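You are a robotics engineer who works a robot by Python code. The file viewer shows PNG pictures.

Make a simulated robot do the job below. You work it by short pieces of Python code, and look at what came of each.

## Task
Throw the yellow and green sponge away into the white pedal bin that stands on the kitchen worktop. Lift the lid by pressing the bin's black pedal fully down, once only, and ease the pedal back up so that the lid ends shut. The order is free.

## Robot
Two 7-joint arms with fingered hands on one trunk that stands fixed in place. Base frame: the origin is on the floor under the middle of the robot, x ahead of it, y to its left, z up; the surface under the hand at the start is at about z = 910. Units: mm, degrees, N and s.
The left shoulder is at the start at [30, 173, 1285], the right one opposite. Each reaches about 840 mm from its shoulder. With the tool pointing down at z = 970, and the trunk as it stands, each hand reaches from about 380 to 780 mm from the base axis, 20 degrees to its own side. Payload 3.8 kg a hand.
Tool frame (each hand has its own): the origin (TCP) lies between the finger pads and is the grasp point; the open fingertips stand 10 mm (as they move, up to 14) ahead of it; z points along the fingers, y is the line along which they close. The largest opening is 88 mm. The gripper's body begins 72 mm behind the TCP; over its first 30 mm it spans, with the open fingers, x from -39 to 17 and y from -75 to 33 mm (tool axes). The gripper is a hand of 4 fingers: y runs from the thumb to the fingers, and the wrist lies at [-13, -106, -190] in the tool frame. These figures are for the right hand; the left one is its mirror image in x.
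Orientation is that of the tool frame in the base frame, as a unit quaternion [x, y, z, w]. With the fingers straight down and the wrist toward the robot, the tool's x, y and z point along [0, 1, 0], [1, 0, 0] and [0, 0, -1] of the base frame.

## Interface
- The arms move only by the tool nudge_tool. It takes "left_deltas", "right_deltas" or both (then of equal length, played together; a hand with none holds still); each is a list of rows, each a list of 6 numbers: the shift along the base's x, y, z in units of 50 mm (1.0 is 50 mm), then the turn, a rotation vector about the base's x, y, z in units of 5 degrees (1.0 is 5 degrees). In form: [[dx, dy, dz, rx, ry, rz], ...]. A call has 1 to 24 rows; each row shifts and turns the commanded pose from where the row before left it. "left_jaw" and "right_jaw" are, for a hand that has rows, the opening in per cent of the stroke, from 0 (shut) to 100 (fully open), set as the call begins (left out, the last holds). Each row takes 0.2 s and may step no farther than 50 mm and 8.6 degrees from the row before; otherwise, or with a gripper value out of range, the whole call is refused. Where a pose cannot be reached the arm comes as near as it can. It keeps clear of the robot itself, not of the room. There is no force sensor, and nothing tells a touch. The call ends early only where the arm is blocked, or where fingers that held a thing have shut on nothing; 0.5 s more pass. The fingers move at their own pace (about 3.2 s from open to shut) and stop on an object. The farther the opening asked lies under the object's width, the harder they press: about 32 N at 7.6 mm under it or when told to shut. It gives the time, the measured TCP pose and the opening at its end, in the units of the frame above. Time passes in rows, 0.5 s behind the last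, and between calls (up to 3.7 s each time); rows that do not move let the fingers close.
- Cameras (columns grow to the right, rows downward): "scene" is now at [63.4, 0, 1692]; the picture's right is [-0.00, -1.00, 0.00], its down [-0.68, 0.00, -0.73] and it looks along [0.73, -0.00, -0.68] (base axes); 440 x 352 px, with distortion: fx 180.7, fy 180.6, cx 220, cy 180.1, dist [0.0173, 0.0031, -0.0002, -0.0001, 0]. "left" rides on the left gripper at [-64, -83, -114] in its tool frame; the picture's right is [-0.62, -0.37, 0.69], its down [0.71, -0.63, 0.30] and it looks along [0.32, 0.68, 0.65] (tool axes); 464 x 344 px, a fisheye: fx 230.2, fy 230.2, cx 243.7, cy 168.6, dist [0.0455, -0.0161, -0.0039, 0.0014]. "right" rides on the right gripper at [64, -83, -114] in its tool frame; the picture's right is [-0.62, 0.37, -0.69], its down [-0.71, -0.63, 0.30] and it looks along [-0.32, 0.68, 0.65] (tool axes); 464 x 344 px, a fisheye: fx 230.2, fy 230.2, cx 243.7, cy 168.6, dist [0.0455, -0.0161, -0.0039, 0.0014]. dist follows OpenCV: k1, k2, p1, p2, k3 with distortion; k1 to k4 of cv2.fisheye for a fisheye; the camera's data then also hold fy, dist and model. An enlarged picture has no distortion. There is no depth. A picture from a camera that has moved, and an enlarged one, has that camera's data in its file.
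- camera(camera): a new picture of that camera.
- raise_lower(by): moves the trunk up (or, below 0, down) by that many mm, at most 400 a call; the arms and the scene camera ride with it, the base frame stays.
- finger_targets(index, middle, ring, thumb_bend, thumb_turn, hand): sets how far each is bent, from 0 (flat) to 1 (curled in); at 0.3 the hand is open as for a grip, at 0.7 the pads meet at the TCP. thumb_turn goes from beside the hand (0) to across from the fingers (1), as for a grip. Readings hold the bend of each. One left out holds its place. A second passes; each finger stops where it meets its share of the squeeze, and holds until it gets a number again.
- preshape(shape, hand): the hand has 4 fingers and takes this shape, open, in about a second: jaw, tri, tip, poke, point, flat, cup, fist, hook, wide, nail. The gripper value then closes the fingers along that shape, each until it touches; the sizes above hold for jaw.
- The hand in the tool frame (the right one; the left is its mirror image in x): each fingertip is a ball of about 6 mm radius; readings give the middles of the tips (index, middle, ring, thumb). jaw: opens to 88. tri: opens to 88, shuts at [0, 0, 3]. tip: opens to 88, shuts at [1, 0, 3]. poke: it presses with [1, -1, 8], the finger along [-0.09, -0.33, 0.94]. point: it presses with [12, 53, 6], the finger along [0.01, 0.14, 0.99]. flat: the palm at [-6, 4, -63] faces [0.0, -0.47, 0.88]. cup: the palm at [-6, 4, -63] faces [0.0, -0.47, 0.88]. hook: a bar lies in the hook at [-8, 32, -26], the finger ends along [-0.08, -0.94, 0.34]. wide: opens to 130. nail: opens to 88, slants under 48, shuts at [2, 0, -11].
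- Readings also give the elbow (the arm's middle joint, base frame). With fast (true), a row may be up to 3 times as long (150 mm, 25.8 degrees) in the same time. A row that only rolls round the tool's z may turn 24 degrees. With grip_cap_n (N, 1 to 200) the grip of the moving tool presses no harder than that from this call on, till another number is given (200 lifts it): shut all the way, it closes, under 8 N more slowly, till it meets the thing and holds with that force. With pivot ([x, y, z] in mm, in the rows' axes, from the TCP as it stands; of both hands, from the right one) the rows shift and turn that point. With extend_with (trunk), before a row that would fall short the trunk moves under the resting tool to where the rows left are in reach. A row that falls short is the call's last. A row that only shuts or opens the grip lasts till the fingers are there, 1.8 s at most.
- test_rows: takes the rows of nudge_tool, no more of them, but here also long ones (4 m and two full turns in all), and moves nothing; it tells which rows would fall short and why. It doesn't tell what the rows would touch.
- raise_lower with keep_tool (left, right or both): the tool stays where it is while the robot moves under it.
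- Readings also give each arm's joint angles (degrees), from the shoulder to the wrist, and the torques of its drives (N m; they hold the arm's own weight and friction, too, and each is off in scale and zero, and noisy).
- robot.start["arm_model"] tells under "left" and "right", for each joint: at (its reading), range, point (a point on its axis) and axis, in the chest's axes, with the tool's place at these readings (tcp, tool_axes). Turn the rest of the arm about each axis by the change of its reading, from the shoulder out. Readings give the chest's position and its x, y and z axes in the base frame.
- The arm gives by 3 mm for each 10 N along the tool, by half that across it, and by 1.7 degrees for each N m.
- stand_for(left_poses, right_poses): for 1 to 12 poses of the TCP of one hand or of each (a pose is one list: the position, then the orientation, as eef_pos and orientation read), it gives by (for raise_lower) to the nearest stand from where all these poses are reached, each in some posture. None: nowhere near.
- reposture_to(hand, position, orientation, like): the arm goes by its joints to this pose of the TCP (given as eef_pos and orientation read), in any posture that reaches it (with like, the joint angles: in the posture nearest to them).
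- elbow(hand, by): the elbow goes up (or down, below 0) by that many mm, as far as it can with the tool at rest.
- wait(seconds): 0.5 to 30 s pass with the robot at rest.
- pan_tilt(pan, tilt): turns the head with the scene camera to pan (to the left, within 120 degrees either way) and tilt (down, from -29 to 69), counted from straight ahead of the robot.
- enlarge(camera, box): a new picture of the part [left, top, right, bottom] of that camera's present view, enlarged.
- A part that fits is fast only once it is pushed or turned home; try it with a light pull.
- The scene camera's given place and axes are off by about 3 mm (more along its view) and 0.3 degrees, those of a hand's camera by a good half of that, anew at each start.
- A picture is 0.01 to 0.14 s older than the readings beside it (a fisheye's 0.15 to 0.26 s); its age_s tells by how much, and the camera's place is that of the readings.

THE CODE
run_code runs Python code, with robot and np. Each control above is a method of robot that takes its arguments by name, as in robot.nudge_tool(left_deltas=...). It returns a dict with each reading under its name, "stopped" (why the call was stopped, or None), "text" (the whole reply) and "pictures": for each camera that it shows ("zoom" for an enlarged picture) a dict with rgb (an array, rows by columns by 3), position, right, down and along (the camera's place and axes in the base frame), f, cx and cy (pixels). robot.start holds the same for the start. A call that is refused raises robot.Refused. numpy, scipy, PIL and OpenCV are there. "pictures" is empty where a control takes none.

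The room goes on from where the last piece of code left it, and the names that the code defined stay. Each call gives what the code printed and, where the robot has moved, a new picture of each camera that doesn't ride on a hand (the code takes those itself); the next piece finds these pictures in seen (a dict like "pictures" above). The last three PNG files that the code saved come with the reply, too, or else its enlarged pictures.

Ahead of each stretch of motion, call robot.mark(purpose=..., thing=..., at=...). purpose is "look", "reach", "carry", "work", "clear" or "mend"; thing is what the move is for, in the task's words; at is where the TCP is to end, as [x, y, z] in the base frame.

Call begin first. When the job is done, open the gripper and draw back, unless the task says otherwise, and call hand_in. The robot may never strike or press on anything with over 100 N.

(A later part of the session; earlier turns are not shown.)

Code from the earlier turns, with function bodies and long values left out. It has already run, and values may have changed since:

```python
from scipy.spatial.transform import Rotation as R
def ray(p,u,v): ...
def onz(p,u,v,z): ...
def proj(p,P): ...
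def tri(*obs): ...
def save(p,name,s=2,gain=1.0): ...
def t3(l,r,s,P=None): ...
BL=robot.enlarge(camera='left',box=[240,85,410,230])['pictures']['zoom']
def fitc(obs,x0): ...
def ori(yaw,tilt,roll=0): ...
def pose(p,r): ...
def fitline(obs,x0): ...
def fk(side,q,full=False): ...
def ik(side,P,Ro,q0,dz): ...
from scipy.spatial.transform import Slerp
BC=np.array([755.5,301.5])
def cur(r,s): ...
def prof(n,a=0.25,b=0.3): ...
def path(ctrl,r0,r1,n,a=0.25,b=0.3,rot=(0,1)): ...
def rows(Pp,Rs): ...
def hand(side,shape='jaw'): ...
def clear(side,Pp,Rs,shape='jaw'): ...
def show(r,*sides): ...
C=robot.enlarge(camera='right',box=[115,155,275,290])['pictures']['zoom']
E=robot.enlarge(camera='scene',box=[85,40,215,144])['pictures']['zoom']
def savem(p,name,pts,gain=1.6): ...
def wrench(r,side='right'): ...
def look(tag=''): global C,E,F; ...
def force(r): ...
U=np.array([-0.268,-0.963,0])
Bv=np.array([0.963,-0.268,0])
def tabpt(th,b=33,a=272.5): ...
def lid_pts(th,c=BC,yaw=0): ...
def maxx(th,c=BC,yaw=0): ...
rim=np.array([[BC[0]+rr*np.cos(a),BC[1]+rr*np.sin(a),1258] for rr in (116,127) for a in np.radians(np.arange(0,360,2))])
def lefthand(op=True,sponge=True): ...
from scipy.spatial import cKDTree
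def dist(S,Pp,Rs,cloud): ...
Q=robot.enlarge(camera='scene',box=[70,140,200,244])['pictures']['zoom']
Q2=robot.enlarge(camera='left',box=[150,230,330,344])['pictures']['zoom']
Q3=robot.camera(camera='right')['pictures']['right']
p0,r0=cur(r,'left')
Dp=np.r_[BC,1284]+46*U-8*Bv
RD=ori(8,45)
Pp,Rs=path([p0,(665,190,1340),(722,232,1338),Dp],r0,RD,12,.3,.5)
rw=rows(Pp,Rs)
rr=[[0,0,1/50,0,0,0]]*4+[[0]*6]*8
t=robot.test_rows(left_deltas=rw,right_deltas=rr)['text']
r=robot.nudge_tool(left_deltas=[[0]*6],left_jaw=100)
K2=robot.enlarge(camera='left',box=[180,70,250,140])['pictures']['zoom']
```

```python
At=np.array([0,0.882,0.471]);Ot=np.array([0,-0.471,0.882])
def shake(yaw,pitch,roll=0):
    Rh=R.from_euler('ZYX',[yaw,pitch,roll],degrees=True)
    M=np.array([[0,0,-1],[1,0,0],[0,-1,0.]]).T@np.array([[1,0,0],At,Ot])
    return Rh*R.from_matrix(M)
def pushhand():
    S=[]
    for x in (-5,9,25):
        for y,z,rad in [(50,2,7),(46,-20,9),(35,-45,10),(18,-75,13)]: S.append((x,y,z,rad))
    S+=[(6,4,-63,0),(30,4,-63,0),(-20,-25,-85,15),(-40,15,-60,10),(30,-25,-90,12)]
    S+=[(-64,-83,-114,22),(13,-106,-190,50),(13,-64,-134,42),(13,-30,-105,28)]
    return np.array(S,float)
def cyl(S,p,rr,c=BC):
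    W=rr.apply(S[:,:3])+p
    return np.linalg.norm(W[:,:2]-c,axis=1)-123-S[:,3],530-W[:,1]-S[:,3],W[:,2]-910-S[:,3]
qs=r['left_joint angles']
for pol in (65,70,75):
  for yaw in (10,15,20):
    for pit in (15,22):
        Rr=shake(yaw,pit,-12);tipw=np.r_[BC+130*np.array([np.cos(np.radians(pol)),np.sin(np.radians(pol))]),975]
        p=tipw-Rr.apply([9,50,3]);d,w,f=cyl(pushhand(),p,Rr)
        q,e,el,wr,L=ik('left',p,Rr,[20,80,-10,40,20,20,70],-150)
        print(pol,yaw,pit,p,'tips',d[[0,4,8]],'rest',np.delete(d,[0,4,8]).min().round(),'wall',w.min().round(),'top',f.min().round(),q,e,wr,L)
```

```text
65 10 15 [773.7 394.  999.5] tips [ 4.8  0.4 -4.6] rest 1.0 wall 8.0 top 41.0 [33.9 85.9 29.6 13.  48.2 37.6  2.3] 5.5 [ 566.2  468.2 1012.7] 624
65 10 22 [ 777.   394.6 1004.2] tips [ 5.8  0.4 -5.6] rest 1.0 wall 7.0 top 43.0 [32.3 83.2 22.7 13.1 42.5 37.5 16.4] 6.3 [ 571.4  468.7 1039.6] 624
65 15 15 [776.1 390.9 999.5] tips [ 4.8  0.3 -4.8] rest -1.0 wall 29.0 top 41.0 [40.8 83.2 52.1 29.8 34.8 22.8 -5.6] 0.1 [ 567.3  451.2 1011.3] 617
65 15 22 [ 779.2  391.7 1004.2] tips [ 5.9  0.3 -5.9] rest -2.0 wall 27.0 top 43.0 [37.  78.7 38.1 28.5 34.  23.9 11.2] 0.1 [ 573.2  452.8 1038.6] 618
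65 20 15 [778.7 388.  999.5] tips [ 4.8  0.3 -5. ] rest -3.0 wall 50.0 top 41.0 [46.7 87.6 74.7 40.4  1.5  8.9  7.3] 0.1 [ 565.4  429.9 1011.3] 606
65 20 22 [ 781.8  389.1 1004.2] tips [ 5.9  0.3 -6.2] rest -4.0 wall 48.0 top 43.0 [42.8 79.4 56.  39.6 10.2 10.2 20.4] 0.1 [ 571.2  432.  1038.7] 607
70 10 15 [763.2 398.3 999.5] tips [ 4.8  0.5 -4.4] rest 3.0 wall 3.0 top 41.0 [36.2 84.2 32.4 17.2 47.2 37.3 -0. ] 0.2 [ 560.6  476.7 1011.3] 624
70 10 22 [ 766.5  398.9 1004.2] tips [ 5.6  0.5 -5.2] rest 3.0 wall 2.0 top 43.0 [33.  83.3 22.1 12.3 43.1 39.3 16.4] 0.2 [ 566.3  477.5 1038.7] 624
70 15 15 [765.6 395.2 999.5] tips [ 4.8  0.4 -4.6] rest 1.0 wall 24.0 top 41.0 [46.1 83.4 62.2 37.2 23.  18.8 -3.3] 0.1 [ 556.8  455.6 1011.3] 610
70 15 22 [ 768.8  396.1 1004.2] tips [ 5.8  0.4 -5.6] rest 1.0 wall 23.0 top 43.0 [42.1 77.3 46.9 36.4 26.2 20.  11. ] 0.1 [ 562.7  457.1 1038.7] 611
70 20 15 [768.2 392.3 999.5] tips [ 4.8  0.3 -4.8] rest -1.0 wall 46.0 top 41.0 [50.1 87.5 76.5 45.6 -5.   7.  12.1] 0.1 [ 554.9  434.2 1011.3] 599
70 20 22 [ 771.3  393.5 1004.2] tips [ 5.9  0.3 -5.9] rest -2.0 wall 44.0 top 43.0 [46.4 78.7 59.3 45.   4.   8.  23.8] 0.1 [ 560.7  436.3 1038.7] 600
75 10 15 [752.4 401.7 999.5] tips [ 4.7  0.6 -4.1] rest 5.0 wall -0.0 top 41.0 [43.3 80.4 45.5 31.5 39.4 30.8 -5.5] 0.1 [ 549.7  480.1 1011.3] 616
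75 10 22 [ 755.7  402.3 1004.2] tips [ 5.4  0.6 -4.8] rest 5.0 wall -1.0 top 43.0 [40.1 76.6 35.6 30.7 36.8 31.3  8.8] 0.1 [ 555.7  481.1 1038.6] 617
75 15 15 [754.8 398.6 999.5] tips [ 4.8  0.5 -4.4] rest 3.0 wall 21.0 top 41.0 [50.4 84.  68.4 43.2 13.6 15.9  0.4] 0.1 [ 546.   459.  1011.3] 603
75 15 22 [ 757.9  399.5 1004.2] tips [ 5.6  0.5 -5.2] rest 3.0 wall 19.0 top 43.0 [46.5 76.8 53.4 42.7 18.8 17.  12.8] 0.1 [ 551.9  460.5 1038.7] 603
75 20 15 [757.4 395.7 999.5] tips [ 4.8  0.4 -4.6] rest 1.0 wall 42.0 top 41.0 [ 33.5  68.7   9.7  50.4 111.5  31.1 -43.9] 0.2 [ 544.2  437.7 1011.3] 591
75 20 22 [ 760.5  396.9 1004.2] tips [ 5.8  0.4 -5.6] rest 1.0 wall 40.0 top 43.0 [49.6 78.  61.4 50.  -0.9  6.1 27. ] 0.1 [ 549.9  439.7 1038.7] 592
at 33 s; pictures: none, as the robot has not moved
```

```python
pol=68;nrm=np.array([np.cos(np.radians(pol)),np.sin(np.radians(pol)),0])
for roll in (0,4,8):
    RK=shake(17,18,roll);tipw=np.r_[BC,975]+130*nrm
    PK=tipw-RK.apply([9,50,3]);d,w,f=cyl(pushhand(),PK,RK)
    print(roll,PK,d,w.min().round(),f.min().round())
RK=shake(17,18,7);PK=tipw-RK.apply([9,50,3])
p0,r0=cur(r,'left')
M1=np.array([580,195,1335.]);M2=np.array([570,385,1090.]);RM2=shake(22,15,5)
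from scipy.interpolate import CubicSpline
def spl(way,rots,n,a=.2,b=.25,wr=4.0):
    way=np.array(way,float);rots=R.concatenate(rots)
    seg=np.hypot(np.linalg.norm(np.diff(way,axis=0),axis=1),wr*np.degrees((rots[1:]*rots[:-1].inv()).magnitude()))
    L=np.r_[0,np.cumsum(seg)];s=prof(n,a,b)*L[-1]
    from scipy.interpolate import PchipInterpolator
    return PchipInterpolator(L,way)(s),Slerp(L,rots)(s.clip(0,L[-1]))
Pp,Rs=spl([p0,(712,228,1322),(650,195,1340),(570,205,1330),(535,290,1230),M2],[r0,r0,r0,r0,Slerp([0,1],R.concatenate([r0,RM2]))(.45),RM2],24,.35,.2)
rw=rows(Pp,Rs);S=lefthand(True,False)
print('lid',dist(S,Pp,Rs,lid_pts(42)),'rim',dist(S,Pp,Rs,rim))
print('body',[round(cyl(S,p,q)[0].min()) for p,q in zip(Pp,Rs)])
print(np.linalg.norm(np.array(rw)[:,:3],axis=1)*50,np.linalg.norm(np.array(rw)[:,3:],axis=1)*5)
print(robot.test_rows(left_deltas=rw)['text'])
q=r['left_joint angles']
for p,o in list(zip(Pp,Rs)):
    q,e,el,wr,L=ik('left',p,o,q,-150);print(p,q,e,el,wr,L)
```

```text
0 [771.6 390.2 997.6] [ 3.1  7.7 12.9 20.7  0.4  5.5 11.4 20.  -2.6  3.1  9.9 19.5 15.3 14.8  5.8 12.5 15.6  8.6 67.5 19.7 11.4] 29.0 43.0
4 [771.3 389.5 996.2] [ 2.4  7.  12.2 19.8  0.4  5.7 11.6 20.1 -1.7  4.3 11.1 20.6 15.1 16.2  3.6  9.4 16.7  3.5 66.3 19.2 11.3] 29.0 43.0
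8 [771.  388.9 994.8] [ 1.7  6.3 11.3 18.6  0.4  5.7 11.6 19.8 -0.8  5.3 12.1 21.4 14.8 17.4  1.2  6.1 17.6 -1.7 64.8 18.5 10.9] 28.0 43.0
lid [28, 27, 26, 23, 23, 28, 38, 50, 67, 79, 83, 87, 92, 99, 105, 111, 119, 129, 142, 156, 171, 185, 197, 205, 208] rim [20, 19, 18, 16, 15, 23, 42, 64, 90, 101, 91, 76, 62, 52, 47, 47, 54, 68, 85, 104, 124, 144, 160, 170, 172]
body [-119, -117, -111, -104, -92, -72, -44, -19, 12, 33, 38, 42, 46, 47, 49, 50, 52, 54, 56, 58, 59, 59, 60, 59, 59]
[ 3.7 10.9 17.  20.6 25.4 33.  32.8 41.6 27.4 17.  21.7 25.  26.6 26.2 23.7 22.4 22.7 22.9 23.3 23.6 22.1 18.2 12.   4.2] [0.  0.  0.  0.  0.  0.  0.  0.  0.5 6.8 6.8 6.8 6.8 6.8 6.8 6.7 6.7 6.7 6.7 6.7 6.1 4.9 3.2 1.1]
every row is in reach
left fingertips at the last pose, as now bent (base frame): [[605.0, 424.0, 1084.0], [601.0, 423.0, 1070.0], [596.0, 425.0, 1057.0], [540.0, 348.0, 1099.0]]
[ 736.3  258.  1282.3] [-35.9  47.6 -68.3  72.1 -54.5 -16.1  77. ] 0.0 [ 249.8  133.4 1371.5] [ 527.9  241.3 1342.8] 543
[ 735.4  256.1 1285.3] [-36.1  47.1 -67.9  72.1 -55.3 -15.6  77.3] 0.0 [ 247.9  133.8 1373.4] [ 527.   239.4 1345.9] 543
[ 732.2  250.5 1294.1] [-37.   45.7 -66.9  72.1 -57.8 -13.9  78.2] 0.0 [ 241.8  135.2 1379. ] [ 523.8  233.8 1354.6] 543
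[ 725.6  241.6 1307. ] [-38.7  43.3 -65.3  72.7 -61.1 -11.3  79.1] 0.0 [ 231.3  137.3 1388. ] [ 517.2  224.9 1367.6] 542
[ 714.6  230.3 1320.1] [-41.9  40.8 -65.   74.5 -63.1  -8.9  79. ] 0.0 [ 217.1  136.6 1398.7] [ 506.1  213.6 1380.7] 537
[ 696.5  215.4 1330. ] [-48.3  39.7 -69.5  78.8 -61.1  -8.3  77.5] 0.0 [ 198.3  124.9 1409.3] [ 488.1  198.8 1390.5] 524
[ 668.9  199.2 1338.1] [-58.   39.5 -77.7  85.4 -57.6  -9.2  75.7] 0.0 [ 171.6  105.9 1420.2] [ 460.5  182.5 1398.7] 504
[ 636.4  195.4 1339.6] [-67.3  40.1 -87.2  93.3 -53.9 -12.2  73.3] 0.0 [ 143.5   88.8 1428.1] [ 428.   178.7 1400.2] 477
[ 595.2  199.4 1335.7] [-77.3  41.3 -97.9 103.1 -51.  -16.7  70.7] 0.0 [ 110.4   73.  1433.9] [ 386.8  182.7 1396.2] 441
[ 569.2  205.5 1329.5] [ -82.6   42.  -103.9  109.2  -49.7  -19.9   69.3] 0.0 [  91.3   66.3 1436.1] [ 360.8  189.1 1390.2] 417
[ 558.9  214.6 1319.6] [ -84.3   39.1 -105.   112.1  -48.5  -20.4   71.3] 0.0 [  83.8   80.6 1442.2] [ 350.8  202.9 1382.7] 406
[ 550.3  227.9 1304.8] [ -84.6   36.3 -105.9  115.1  -46.8  -22.4   72.8] 0.0 [  81.6   95.7 1446.8] [ 342.6  221.1 1369.5] 393
[ 543.5  243.7 1286.5] [ -83.4   33.3 -106.   117.9  -45.2  -25.1   74. ] 0.0 [  83.5  113.7 1450.4] [ 336.1  241.9 1352.5] 381
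[ 538.7  260.6 1266.6] [ -80.7   29.6 -104.9  120.2  -43.8  -27.9   74.9] 0.0 [  88.5  135.8 1452.9] [ 331.4  264.  1333.1] 371
[ 535.8  277.1 1246.5] [ -76.4   25.4 -102.   121.7  -43.   -30.3   75.9] 0.0 [  94.9  161.7 1453.6] [ 328.7  285.7 1312.9] 365
[ 535.   291.7 1227.8] [-69.9  21.2 -96.8 122.3 -42.8 -32.2  77.6] 0.0 [ 101.9  188.6 1451.9] [ 328.   305.4 1293.5] 362
[ 535.6  305.1 1209.8] [-60.3  18.7 -89.2 122.4 -44.  -34.7  81.6] 0.0 [ 112.4  209.5 1447.6] [ 328.6  323.8 1274.3] 362
[ 537.4  318.4 1191.5] [-48.8  19.4 -81.3 121.9 -46.6 -39.1  89. ] 0.0 [ 130.6  219.1 1441. ] [ 330.3  341.8 1254.2] 364
[ 540.4  331.5 1173. ] [-38.1  22.1 -74.8 120.8 -48.8 -44.5  97.3] 0.0 [ 153.8  224.  1431.6] [ 333.1  359.4 1233.3] 369
[ 544.7  344.4 1154. ] [-28.9  25.7 -69.5 119.1 -50.1 -49.8 105.2] 0.0 [ 178.5  229.7 1418.9] [ 337.2  376.6 1211.5] 376
[ 550.5  357.  1134.9] [-20.8  29.5 -65.  116.8 -50.7 -54.6 112.6] 0.0 [ 202.4  237.5 1403.3] [ 342.8  393.  1189.1] 386
[ 557.2  368.3 1117.1] [-14.3  33.1 -61.2 114.2 -50.9 -58.3 119.1] 0.0 [ 222.7  246.4 1386.6] [ 349.2  407.5 1167.9] 397
[ 563.6  377.3 1102.7] [ -9.5  36.1 -58.3 111.6 -50.8 -60.7 124.1] 0.0 [ 237.6  254.6 1371.8] [ 355.4  418.7 1150.5] 408
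[ 568.3  383.  1093.3] [ -6.6  38.  -56.5 109.7 -50.7 -62.1 127.4] 0.0 [ 246.5  260.2 1361.6] [ 359.8  425.8 1139. ] 415
[ 570.  385. 1090.] [ -5.7  38.7 -55.8 109.1 -50.7 -62.5 128.5] 0.0 [ 249.4  262.2 1358. ] [ 361.5  428.2 1135.1] 418
at 33 s; pictures: scene
```

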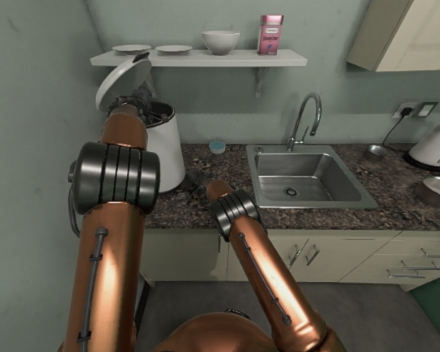

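```python
robot.mark(purpose='mend',thing='white pedal bin, whose lid is stopped by the shelf',at=M2.tolist())
r=robot.nudge_tool(left_deltas=rw,grip_cap_n=200);show(r,'left','right')
if r['stopped'] is None:
    r=robot.finger_targets(hand='left',index=0.3,middle=0.3,ring=0.3,thumb_bend=0.1,thumb_turn=0.0);show(r,'left','right')
print(force(r))
look();save(C,'r.png',2,2);save(F,'l.png',2,1.2)
Q=robot.enlarge(camera='scene',box=[30,90,210,234])['pictures']['zoom'];save(Q,'q.png',2,1.4)
```

```text
stopped None t 37.8 chest [-3.5, -1.0, 1135.8]
  left eef_pos [572.2, 387.0, 1089.3]
  left orientation [0.204, 0.745, -0.282, 0.569]
  left opening 88.0
  left bend [0.3, 0.3, 0.3, 0.3, 0.97]
  left fingertips [[-5.4, 50.5, 2.6], [8.9, 50.3, 3.0], [23.0, 52.0, 0.6], [-0.6, -51.0, 0.8]]
  left joint angles [-3.1, 37.7, -52.1, 108.0, -51.3, -60.7, 127.6]
  left joint torques [-3.52, -8.98, -1.74, -3.41, 0.54, -0.81, -0.08]
  left elbow [246.8, 272.2, 1358.0]
  right eef_pos [710.6, 143.8, 940.0]
  right orientation [0.483, 0.838, 0.221, 0.124]
  right opening 0.2
  right bend [0.68, 0.93, 0.95, 1.0, 1.0]
  right fingertips [[1.1, 2.9, 3.0], [-8.0, -2.9, -40.0], [-20.7, -5.2, -45.6], [5.3, -2.6, -34.4]]
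  right joint angles [-32.5, 81.2, -31.1, 58.1, -34.4, -19.6, 42.2]
  right joint torques [-2.96, -4.29, -0.26, 2.57, -0.78, 1.67, -0.09]
  right elbow [311.4, -28.6, 1209.1]
stopped None t 39.1 chest [-3.5, -1.0, 1135.8]
  left eef_pos [571.8, 386.8, 1089.1]
  left orientation [0.204, 0.745, -0.282, 0.569]
  left opening 104.7
  left bend [0.3, 0.3, 0.3, 0.26, 0.49]
  left fingertips [[-5.4, 50.5, 2.6], [8.9, 50.3, 3.0], [23.0, 52.0, 0.6], [-57.8, -54.6, -20.3]]
  left joint angles [-3.0, 37.6, -52.2, 108.1, -51.3, -60.8, 127.5]
  left joint torques [-3.39, -9.19, -1.97, -3.56, 0.36, -0.78, -0.08]
  left elbow [248.2, 271.7, 1357.5]
  right eef_pos [710.6, 143.8, 940.0]
  right orientation [0.483, 0.838, 0.221, 0.124]
  right opening 0.2
  right bend [0.68, 0.93, 0.95, 1.0, 1.0]
  right fingertips [[1.1, 2.9, 3.0], [-8.0, -2.9, -40.0], [-20.7, -5.2, -45.6], [5.3, -2.6, -34.4]]
  right joint angles [-32.5, 81.2, -31.1, 58.1, -34.4, -19.6, 42.2]
  right joint torques [-2.88, -3.86, -0.27, 2.31, -0.75, 1.7, -0.12]
  right elbow [311.4, -28.6, 1209.1]
[  3.2   2.9 -19.5]
at 39 s; pictures: scene, r.png, l.png, q.png
```

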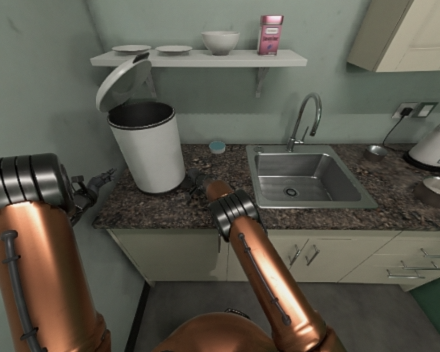

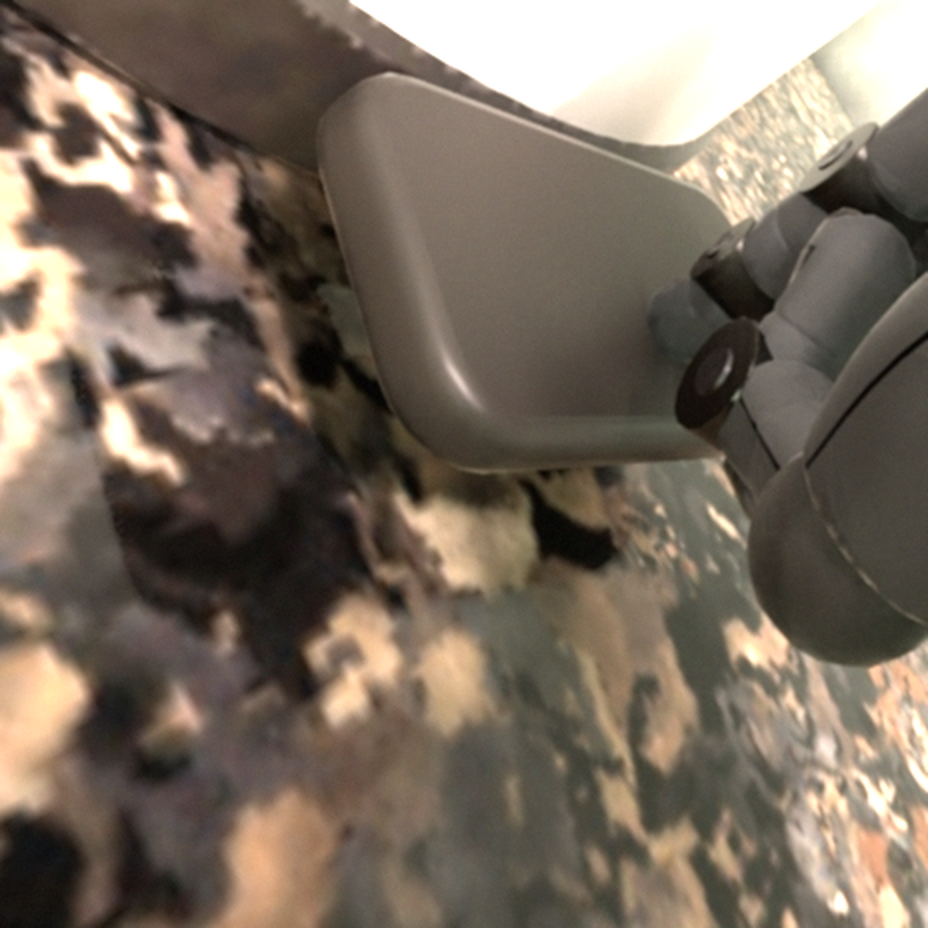

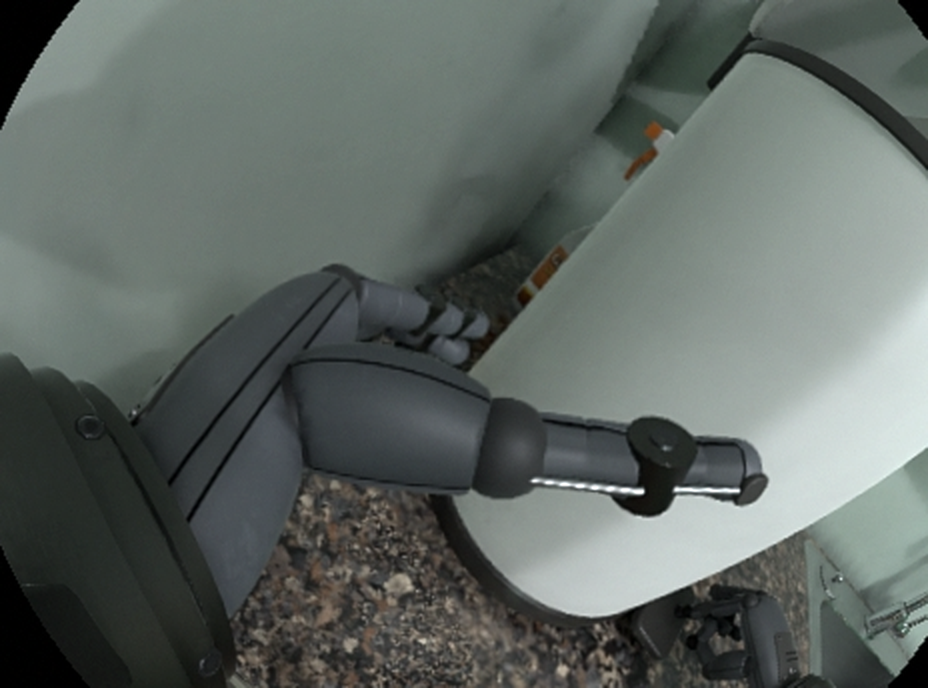

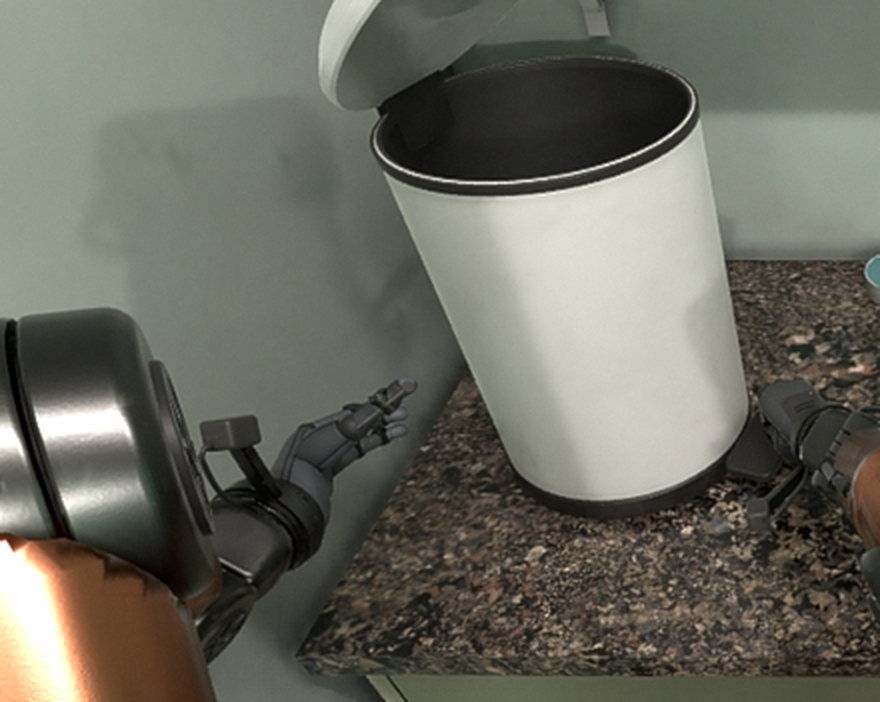

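```python
rc=robot.camera(camera='left');print(rc['text']);F=rc['pictures']['left'];save(F,'l.png',2,1.3)
Y=robot.enlarge(camera='left',box=[190,20,400,210])['pictures']['zoom'];save(Y,'y.png',2,1.6)
print('nozzle',tri((F,654/2,130/2),(BL,60/2,480/2)))
print('bottle foot',onz(F,470/2,360/2,910),'wall corner',onz(F,519/2,245/2,910),onz(F,430/2,284/2,910))
```

```text
taken
nozzle (array([ 953.4,  459.6, 1172. ]), [0.1, 0.1])
bottle foot [806.3 435.3 910. ] wall corner [1091.7  521.1  910. ] [852.9 527.2 910. ]
at 39 s; pictures: l.png, y.png
```

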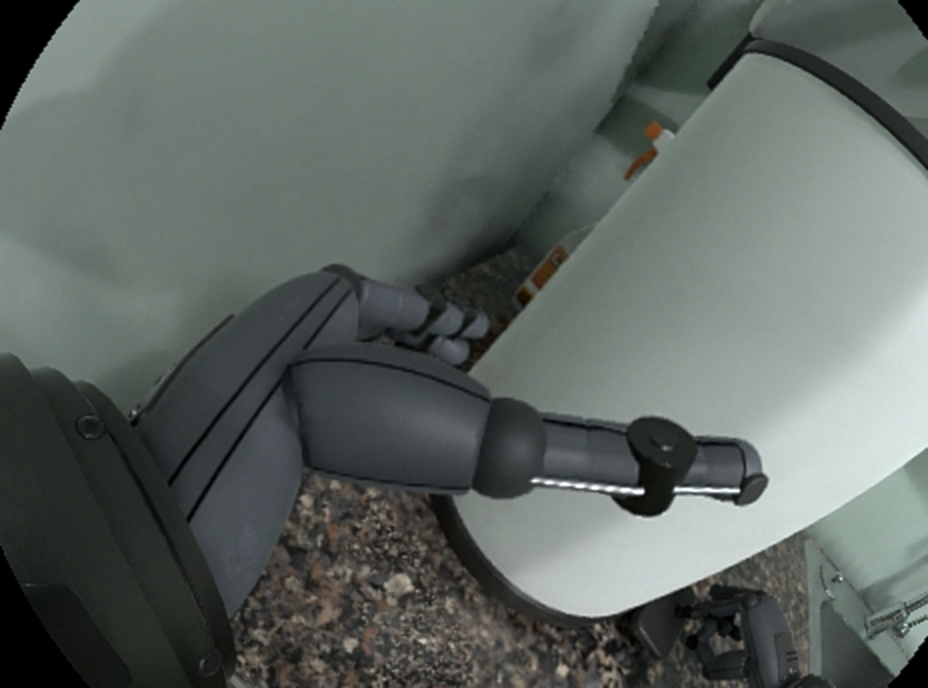

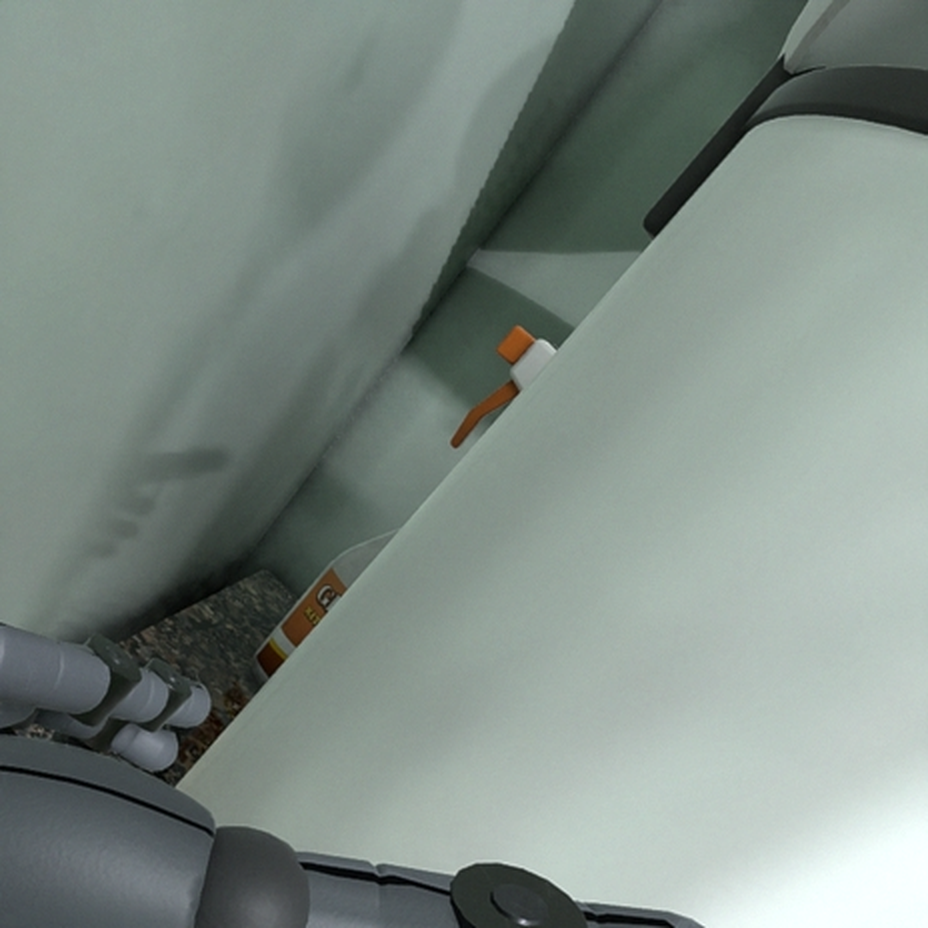

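```python
r=robot.wait(seconds=0.8);show(r,'left')
F=robot.camera(camera='left')['pictures']['left'];save(F,'l.png',2,1.3)
```

```text
stopped None t 39.9 chest [-3.5, -1.0, 1135.8]
  left eef_pos [571.8, 386.8, 1089.1]
  left orientation [0.204, 0.745, -0.282, 0.569]
  left opening 123.1
  left bend [0.3, 0.3, 0.3, 0.06, 0.15]
  left fingertips [[-5.4, 50.5, 2.6], [8.9, 50.3, 3.0], [23.0, 52.0, 0.6], [-87.4, -42.5, -60.5]]
  left joint angles [-3.0, 37.6, -52.2, 108.1, -51.3, -60.8, 127.5]
  left joint torques [-3.36, -8.93, -1.75, -3.87, 0.36, -0.77, -0.09]
  left elbow [248.2, 271.7, 1357.5]
at 40 s; pictures: scene, l.png
```

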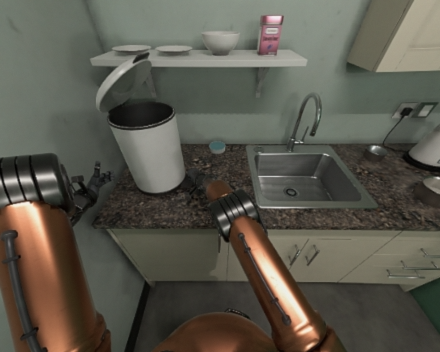

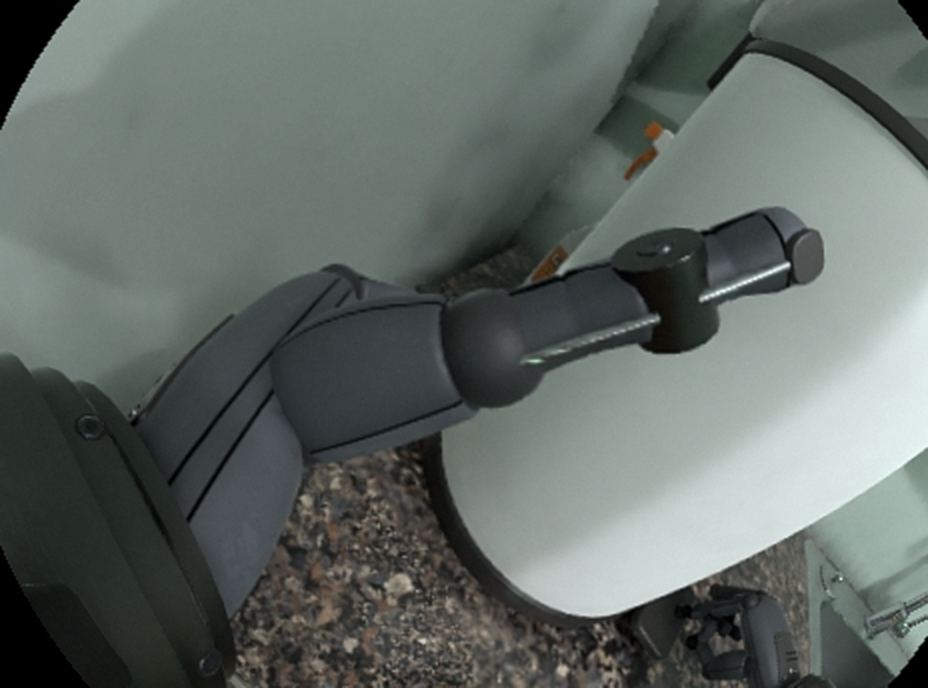

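```python
SP=np.vstack([pushhand(),[(-87,-42,-60,7),(-60,-35,-62,9),(-35,-30,-65,12)]])
for yaw,roll in ((17,0),(16,-4),(15,-6)):
    RK=shake(yaw,18,roll);PK=tipw-RK.apply([9,50,3]);d,w,f=cyl(SP,PK,RK)
    print(roll,PK,d,w.min().round(),f.min().round())
RK=shake(16,18,-2);PK=tipw-RK.apply([9,50,3])
PA=PK+np.array([0,14,0]);RA=shake(18.5,18,-2)
p0,r0=cur(r,'left')
Pp,Rs=path([p0,(630,420,1040),(720,420,1005),PA],r0,RA,13,.3,.5)
rw=rows(Pp,Rs)
print([[round(a.min()) for a in cyl(SP,p,q)] for p,q in zip(Pp,Rs)])
print(robot.test_rows(left_deltas=rw)['text'])
q=r['left_joint angles']
for p,o in list(zip(Pp,Rs)):
    q,e,el,wr,L=ik('left',p,o,q,-150);print(p,q,e,el,wr,L)
```

```text
0 [771.6 390.2 997.6] [  3.1   7.7  12.9  20.7   0.4   5.5  11.4  20.   -2.6   3.1   9.9  19.5  15.3  14.8   5.8  12.5  15.6   8.6  67.5  19.7  11.4 -16.6 -13.6 -11.7] 29.0 43.0
-4 [771.3 391.5 999. ] [ 3.8  8.6 14.2 22.5  0.4  5.6 11.9 21.  -3.4  2.4  9.3 19.4 16.6 14.5  9.4 16.4 16.  15.6 70.4 22.  13.1 -8.6 -7.5 -7.2] 26.0 43.0
-6 [770.8 392.5 999.7] [ 4.2  9.2 15.1 23.9  0.4  5.9 12.4 21.9 -3.8  2.2  9.4 19.9 17.8 15.  11.8 18.8 17.  20.  72.8 24.  14.7 -4.  -3.8 -4.2] 23.0 43.0
[[63, 50, 138], [62, 48, 135], [57, 42, 127], [51, 35, 115], [43, 27, 102], [35, 22, 90], [28, 18, 79], [22, 15, 69], [17, 14, 60], [13, 15, 53], [11, 16, 48], [5, 18, 45], [1, 20, 43], [0, 21, 43]]
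every row is in reach
left fingertips at the last pose, as now bent (base frame): [[805.0, 440.0, 988.0], [801.0, 437.0, 974.0], [796.0, 438.0, 961.0], [725.0, 427.0, 1100.0]]
[ 571.8  386.8 1089.1] [ -3.1  37.4 -52.3 108.4 -51.3 -61.  127.1] 0.0 [ 244.7  271.6 1358.6] [ 363.2  430.1 1133.6] 421
[ 575.3  388.7 1086.2] [ -2.5  38.3 -51.9 107.4 -51.2 -61.1 127.7] 0.0 [ 248.2  272.5 1354.8] [ 366.7  432.3 1130.6] 425
[ 585.4  393.7 1078.3] [ -0.7  40.6 -50.9 104.4 -50.9 -61.3 129.2] 0.0 [ 257.6  274.9 1343.8] [ 376.9  438.  1122.5] 436
[ 601.5  400.1 1066.9] [  1.6  44.  -49.5  99.7 -50.4 -61.1 131.5] 0.0 [ 270.1  278.5 1327.3] [ 393.1  445.4 1110.8] 454
[ 621.3  406.  1054.6] [  4.   47.9 -47.9  93.9 -50.  -60.3 134.4] 0.0 [ 282.9  282.3 1307.7] [ 413.1  452.4 1098.1] 475
[ 642.3  410.4 1042.9] [  6.1  51.7 -46.5  87.6 -49.8 -58.9 137.5] 0.0 [ 294.1  285.8 1287.3] [ 434.3  458.  1086.1] 497
[ 664.1  413.2 1032.3] [  8.1  55.5 -45.2  80.8 -49.8 -57.  140.8] 0.0 [ 303.8  289.  1266.4] [ 456.3  462.  1075. ] 518
[ 686.5  414.5 1022.6] [ 10.   59.3 -44.1  73.4 -50.2 -54.7 144.6] 0.0 [ 312.1  291.9 1244.3] [ 478.9  464.5 1064.9] 540
[ 708.7  414.4 1014.3] [ 11.8  63.3 -43.2  65.5 -51.  -52.  148.9] 0.0 [ 318.7  294.6 1221.3] [ 501.3  465.5 1056.1] 560
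[ 729.2  413.  1007.6] [ 13.5  67.2 -42.7  57.2 -52.4 -49.2 153.6] 0.0 [ 323.5  297.1 1198.2] [ 522.   465.  1049.1] 578
[ 746.7  410.6 1003. ] [ 15.2  70.9 -42.5  49.1 -54.1 -46.5 158.6] 0.0 [ 326.3  299.6 1176.1] [ 539.6  463.5 1044.1] 593
[ 760.   408.  1000.1] [ 16.7  74.1 -42.8  41.8 -56.  -44.1 163.5] 0.0 [ 327.3  301.9 1156.5] [ 553.1  461.6 1040.9] 605
[768.3 405.9 998.7] [ 17.8  76.4 -43.2  36.3 -57.6 -42.5 167.4] 0.0 [ 327.   304.  1142.2] [ 561.4  459.9 1039.4] 611
[771.1 405.1 998.3] [ 18.3  77.3 -43.5  34.2 -58.3 -41.9 168.9] 0.0 [ 326.7  304.9 1136.7] [ 564.3  459.3 1038.9] 613
at 40 s; pictures: scene
```

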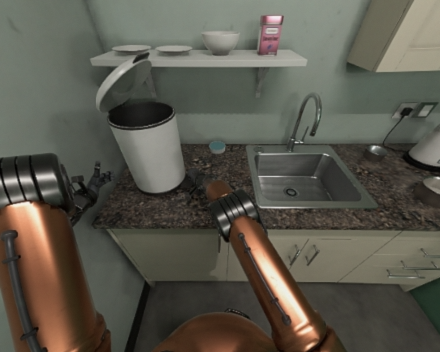

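```python
RK=shake(16.5,18,-5);PK=tipw-RK.apply([9,50,3])
PA=PK+np.array([0,12,0]);RA=shake(18.5,18,-5)
Pp,Rs=path([p0,(630,412,1040),(720,417,1005),PA],r0,RA,13,.3,.5,rot=(.2,1))
rw=rows(Pp,Rs)
print([[round(a.min()) for a in cyl(SP,p,q)] for p,q in zip(Pp,Rs)])
t=robot.test_rows(left_deltas=rw)['text'];print(t)
def look2():
    global C,F,Q,RF
    RF=robot.camera(camera='right')['pictures']['right']
    F=robot.camera(camera='left')['pictures']['left']
    Q=robot.enlarge(camera='scene',box=[20,20,270,220])['pictures']['zoom']
    save(RF,'r.png',2,1.5);save(F,'l.png',2,1.3);save(Q,'q.png',2,1.3)
if t.startswith('every'):
    robot.mark(purpose='mend',thing='white pedal bin, whose lid is stopped by the shelf',at=PA.tolist())
    r=robot.nudge_tool(left_deltas=rw);show(r,'left','right');print(force(r))
    look2()
```

```text
[[63, 50, 138], [61, 48, 135], [56, 44, 127], [48, 39, 116], [40, 33, 103], [31, 28, 90], [24, 24, 79], [18, 21, 69], [13, 20, 60], [10, 20, 53], [8, 20, 48], [7, 22, 45], [4, 23, 43], [3, 24, 43]]
every row is in reach
left fingertips at the last pose, as now bent (base frame): [[805.0, 439.0, 988.0], [802.0, 435.0, 975.0], [796.0, 435.0, 961.0], [723.0, 430.0, 1100.0]]
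stopped None t 43.0 chest [-3.5, -1.0, 1135.3]
  left eef_pos [770.5, 403.9, 999.7]
  left orientation [0.158, 0.718, -0.348, 0.582]
  left opening 128.1
  left bend [0.3, 0.3, 0.3, 0.08, 0.01]
  left fingertips [[-5.4, 50.5, 2.6], [8.9, 50.3, 3.0], [23.0, 52.0, 0.6], [-90.5, -36.0, -74.2]]
  left joint angles [18.6, 76.6, -39.7, 35.4, -58.8, -41.0, 168.4]
  left joint torques [-5.54, -16.54, -1.68, -4.7, 0.54, -0.43, -0.08]
  left elbow [324.7, 305.7, 1138.9]
  right eef_pos [710.6, 143.9, 940.0]
  right orientation [0.483, 0.838, 0.221, 0.124]
  right opening 0.2
  right bend [0.68, 0.93, 0.95, 1.0, 1.0]
  right fingertips [[1.1, 2.9, 3.0], [-8.0, -2.9, -40.0], [-20.7, -5.2, -45.6], [5.3, -2.6, -34.4]]
  right joint angles [-32.5, 81.1, -31.1, 58.2, -34.5, -19.6, 42.2]
  right joint torques [-2.74, -3.98, -0.22, 2.36, -0.76, 1.72, -0.1]
  right elbow [313.5, -32.4, 1209.1]
[  2.8   2.5 -19.3]
at 43 s; pictures: scene, r.png, l.png, q.png
```

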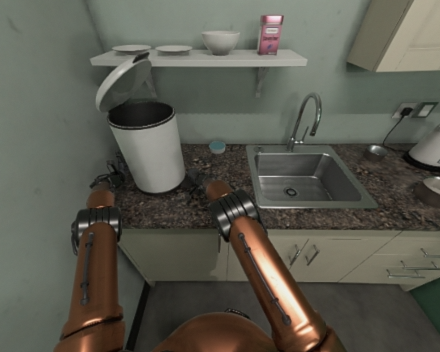

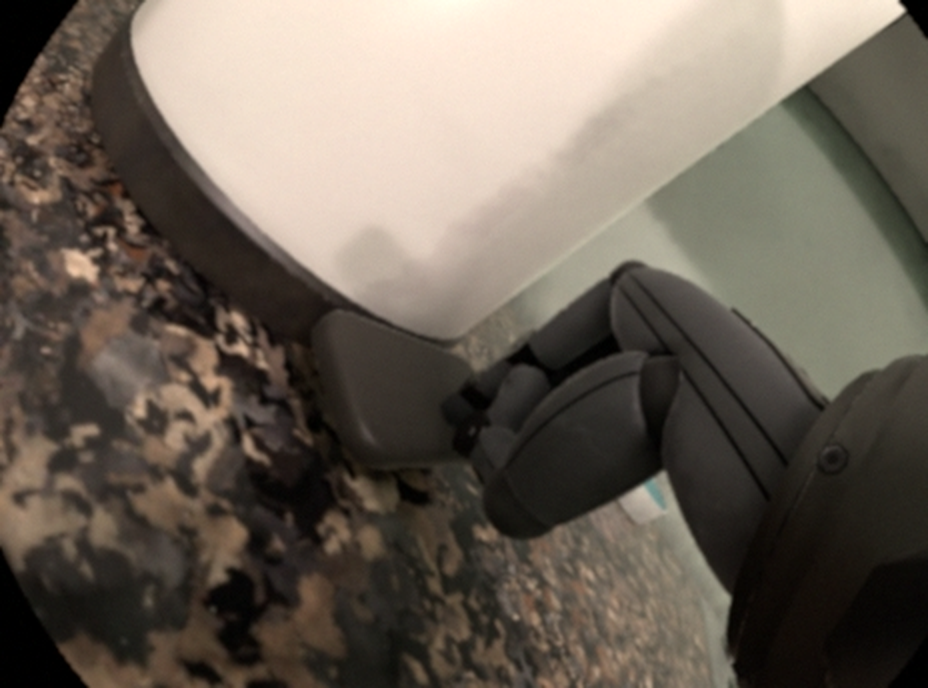

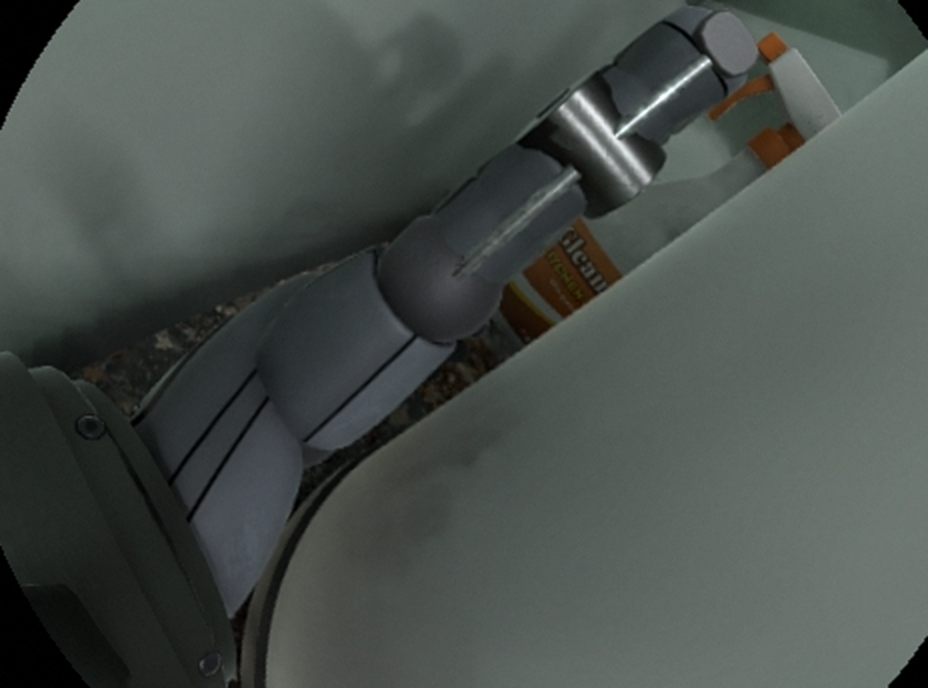

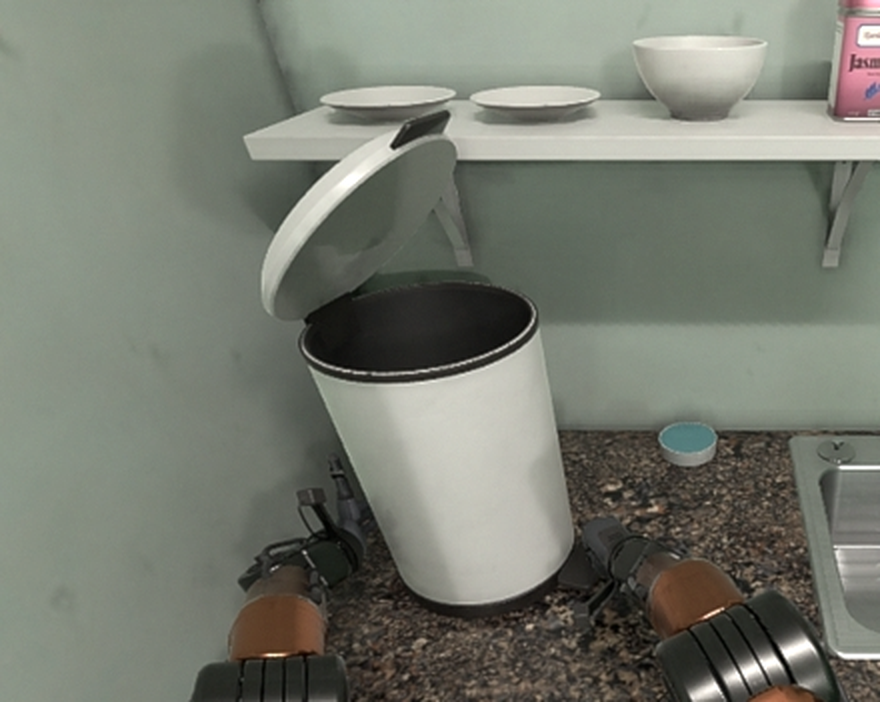

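```python
JL0,TL0=wrench(r,'left');Qa,RFa,Fa=Q,RF,F
def forceL(r):
    J,T=wrench(r,'left');return np.linalg.lstsq(J.T,T-TL0,rcond=None)[0]
def tips(r,s='left'):
    p,o=cur(r,s);return p+o.apply(r[s+'_fingertips'])
p0,r0=cur(r,'left')
Pp,Rs=path([p0,p0+[-3,-18,0],p0+[-5,-21,0],p0+[-18,-23,0]],r0,R.from_euler('z',-3,degrees=True)*r0,10,.2,.3,rot=(0,.6))
rw=rows(Pp,Rs);t=robot.test_rows(left_deltas=rw)['text'];print(t)
if t.startswith('every'):
    robot.mark(purpose='mend',thing='white pedal bin, whose lid is stopped by the shelf',at=(p0+[-55,-27,0]).tolist())
    r=robot.nudge_tool(left_deltas=rw);show(r,'left','right');print('FR',force(r),'FL',forceL(r),tips(r),np.linalg.norm(tips(r)[:,:2]-BC,axis=1))
    look2()
```

```text
every row is in reach
left fingertips at the last pose, as now bent (base frame): [[789.0, 414.0, 988.0], [785.0, 411.0, 975.0], [780.0, 411.0, 961.0], [703.0, 425.0, 1102.0]]
stopped None t 45.5 chest [-1.3, 0.5, 1134.3]
  left eef_pos [751.8, 389.1, 999.0]
  left orientation [0.176, 0.715, -0.352, 0.579]
  left opening 128.1
  left bend [0.3, 0.31, 0.3, 0.07, 0.01]
  left fingertips [[-5.4, 50.5, 2.6], [9.7, 48.0, 4.4], [24.8, 49.5, -0.1], [-90.5, -36.0, -74.2]]
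  left joint angles [14.2, 71.8, -41.1, 49.2, -52.7, -46.9, 158.6]
  left joint torques [-14.3, -10.13, 1.52, -3.56, -1.3, -3.54, 0.02]
  left elbow [330.3, 292.4, 1172.2]
  right eef_pos [712.8, 142.7, 939.7]
  right orientation [0.484, 0.838, 0.218, 0.124]
  right opening 0.2
  right bend [0.69, 0.93, 0.95, 1.0, 1.0]
  right fingertips [[1.0, 2.4, 3.4], [-8.0, -2.9, -40.0], [-20.7, -5.2, -45.6], [5.3, -2.6, -34.4]]
  right joint angles [-32.4, 81.0, -31.1, 58.2, -34.5, -19.4, 42.2]
  right joint torques [-5.9, -2.99, 1.89, 1.77, -0.89, 0.99, 0.06]
  right elbow [310.2, -32.5, 1209.7]
FR [  2.2   7.5 -19.8] FL [ -9.  -16.5  -1.9] [[ 788.3  423.   988.8]
 [ 783.9  417.6  975.1]
 [ 777.7  419.5  960.6]
 [ 700.2  430.7 1102. ]] [125.8 119.6 120.1 140.6]
at 46 s; pictures: scene, r.png, l.png, q.png
```

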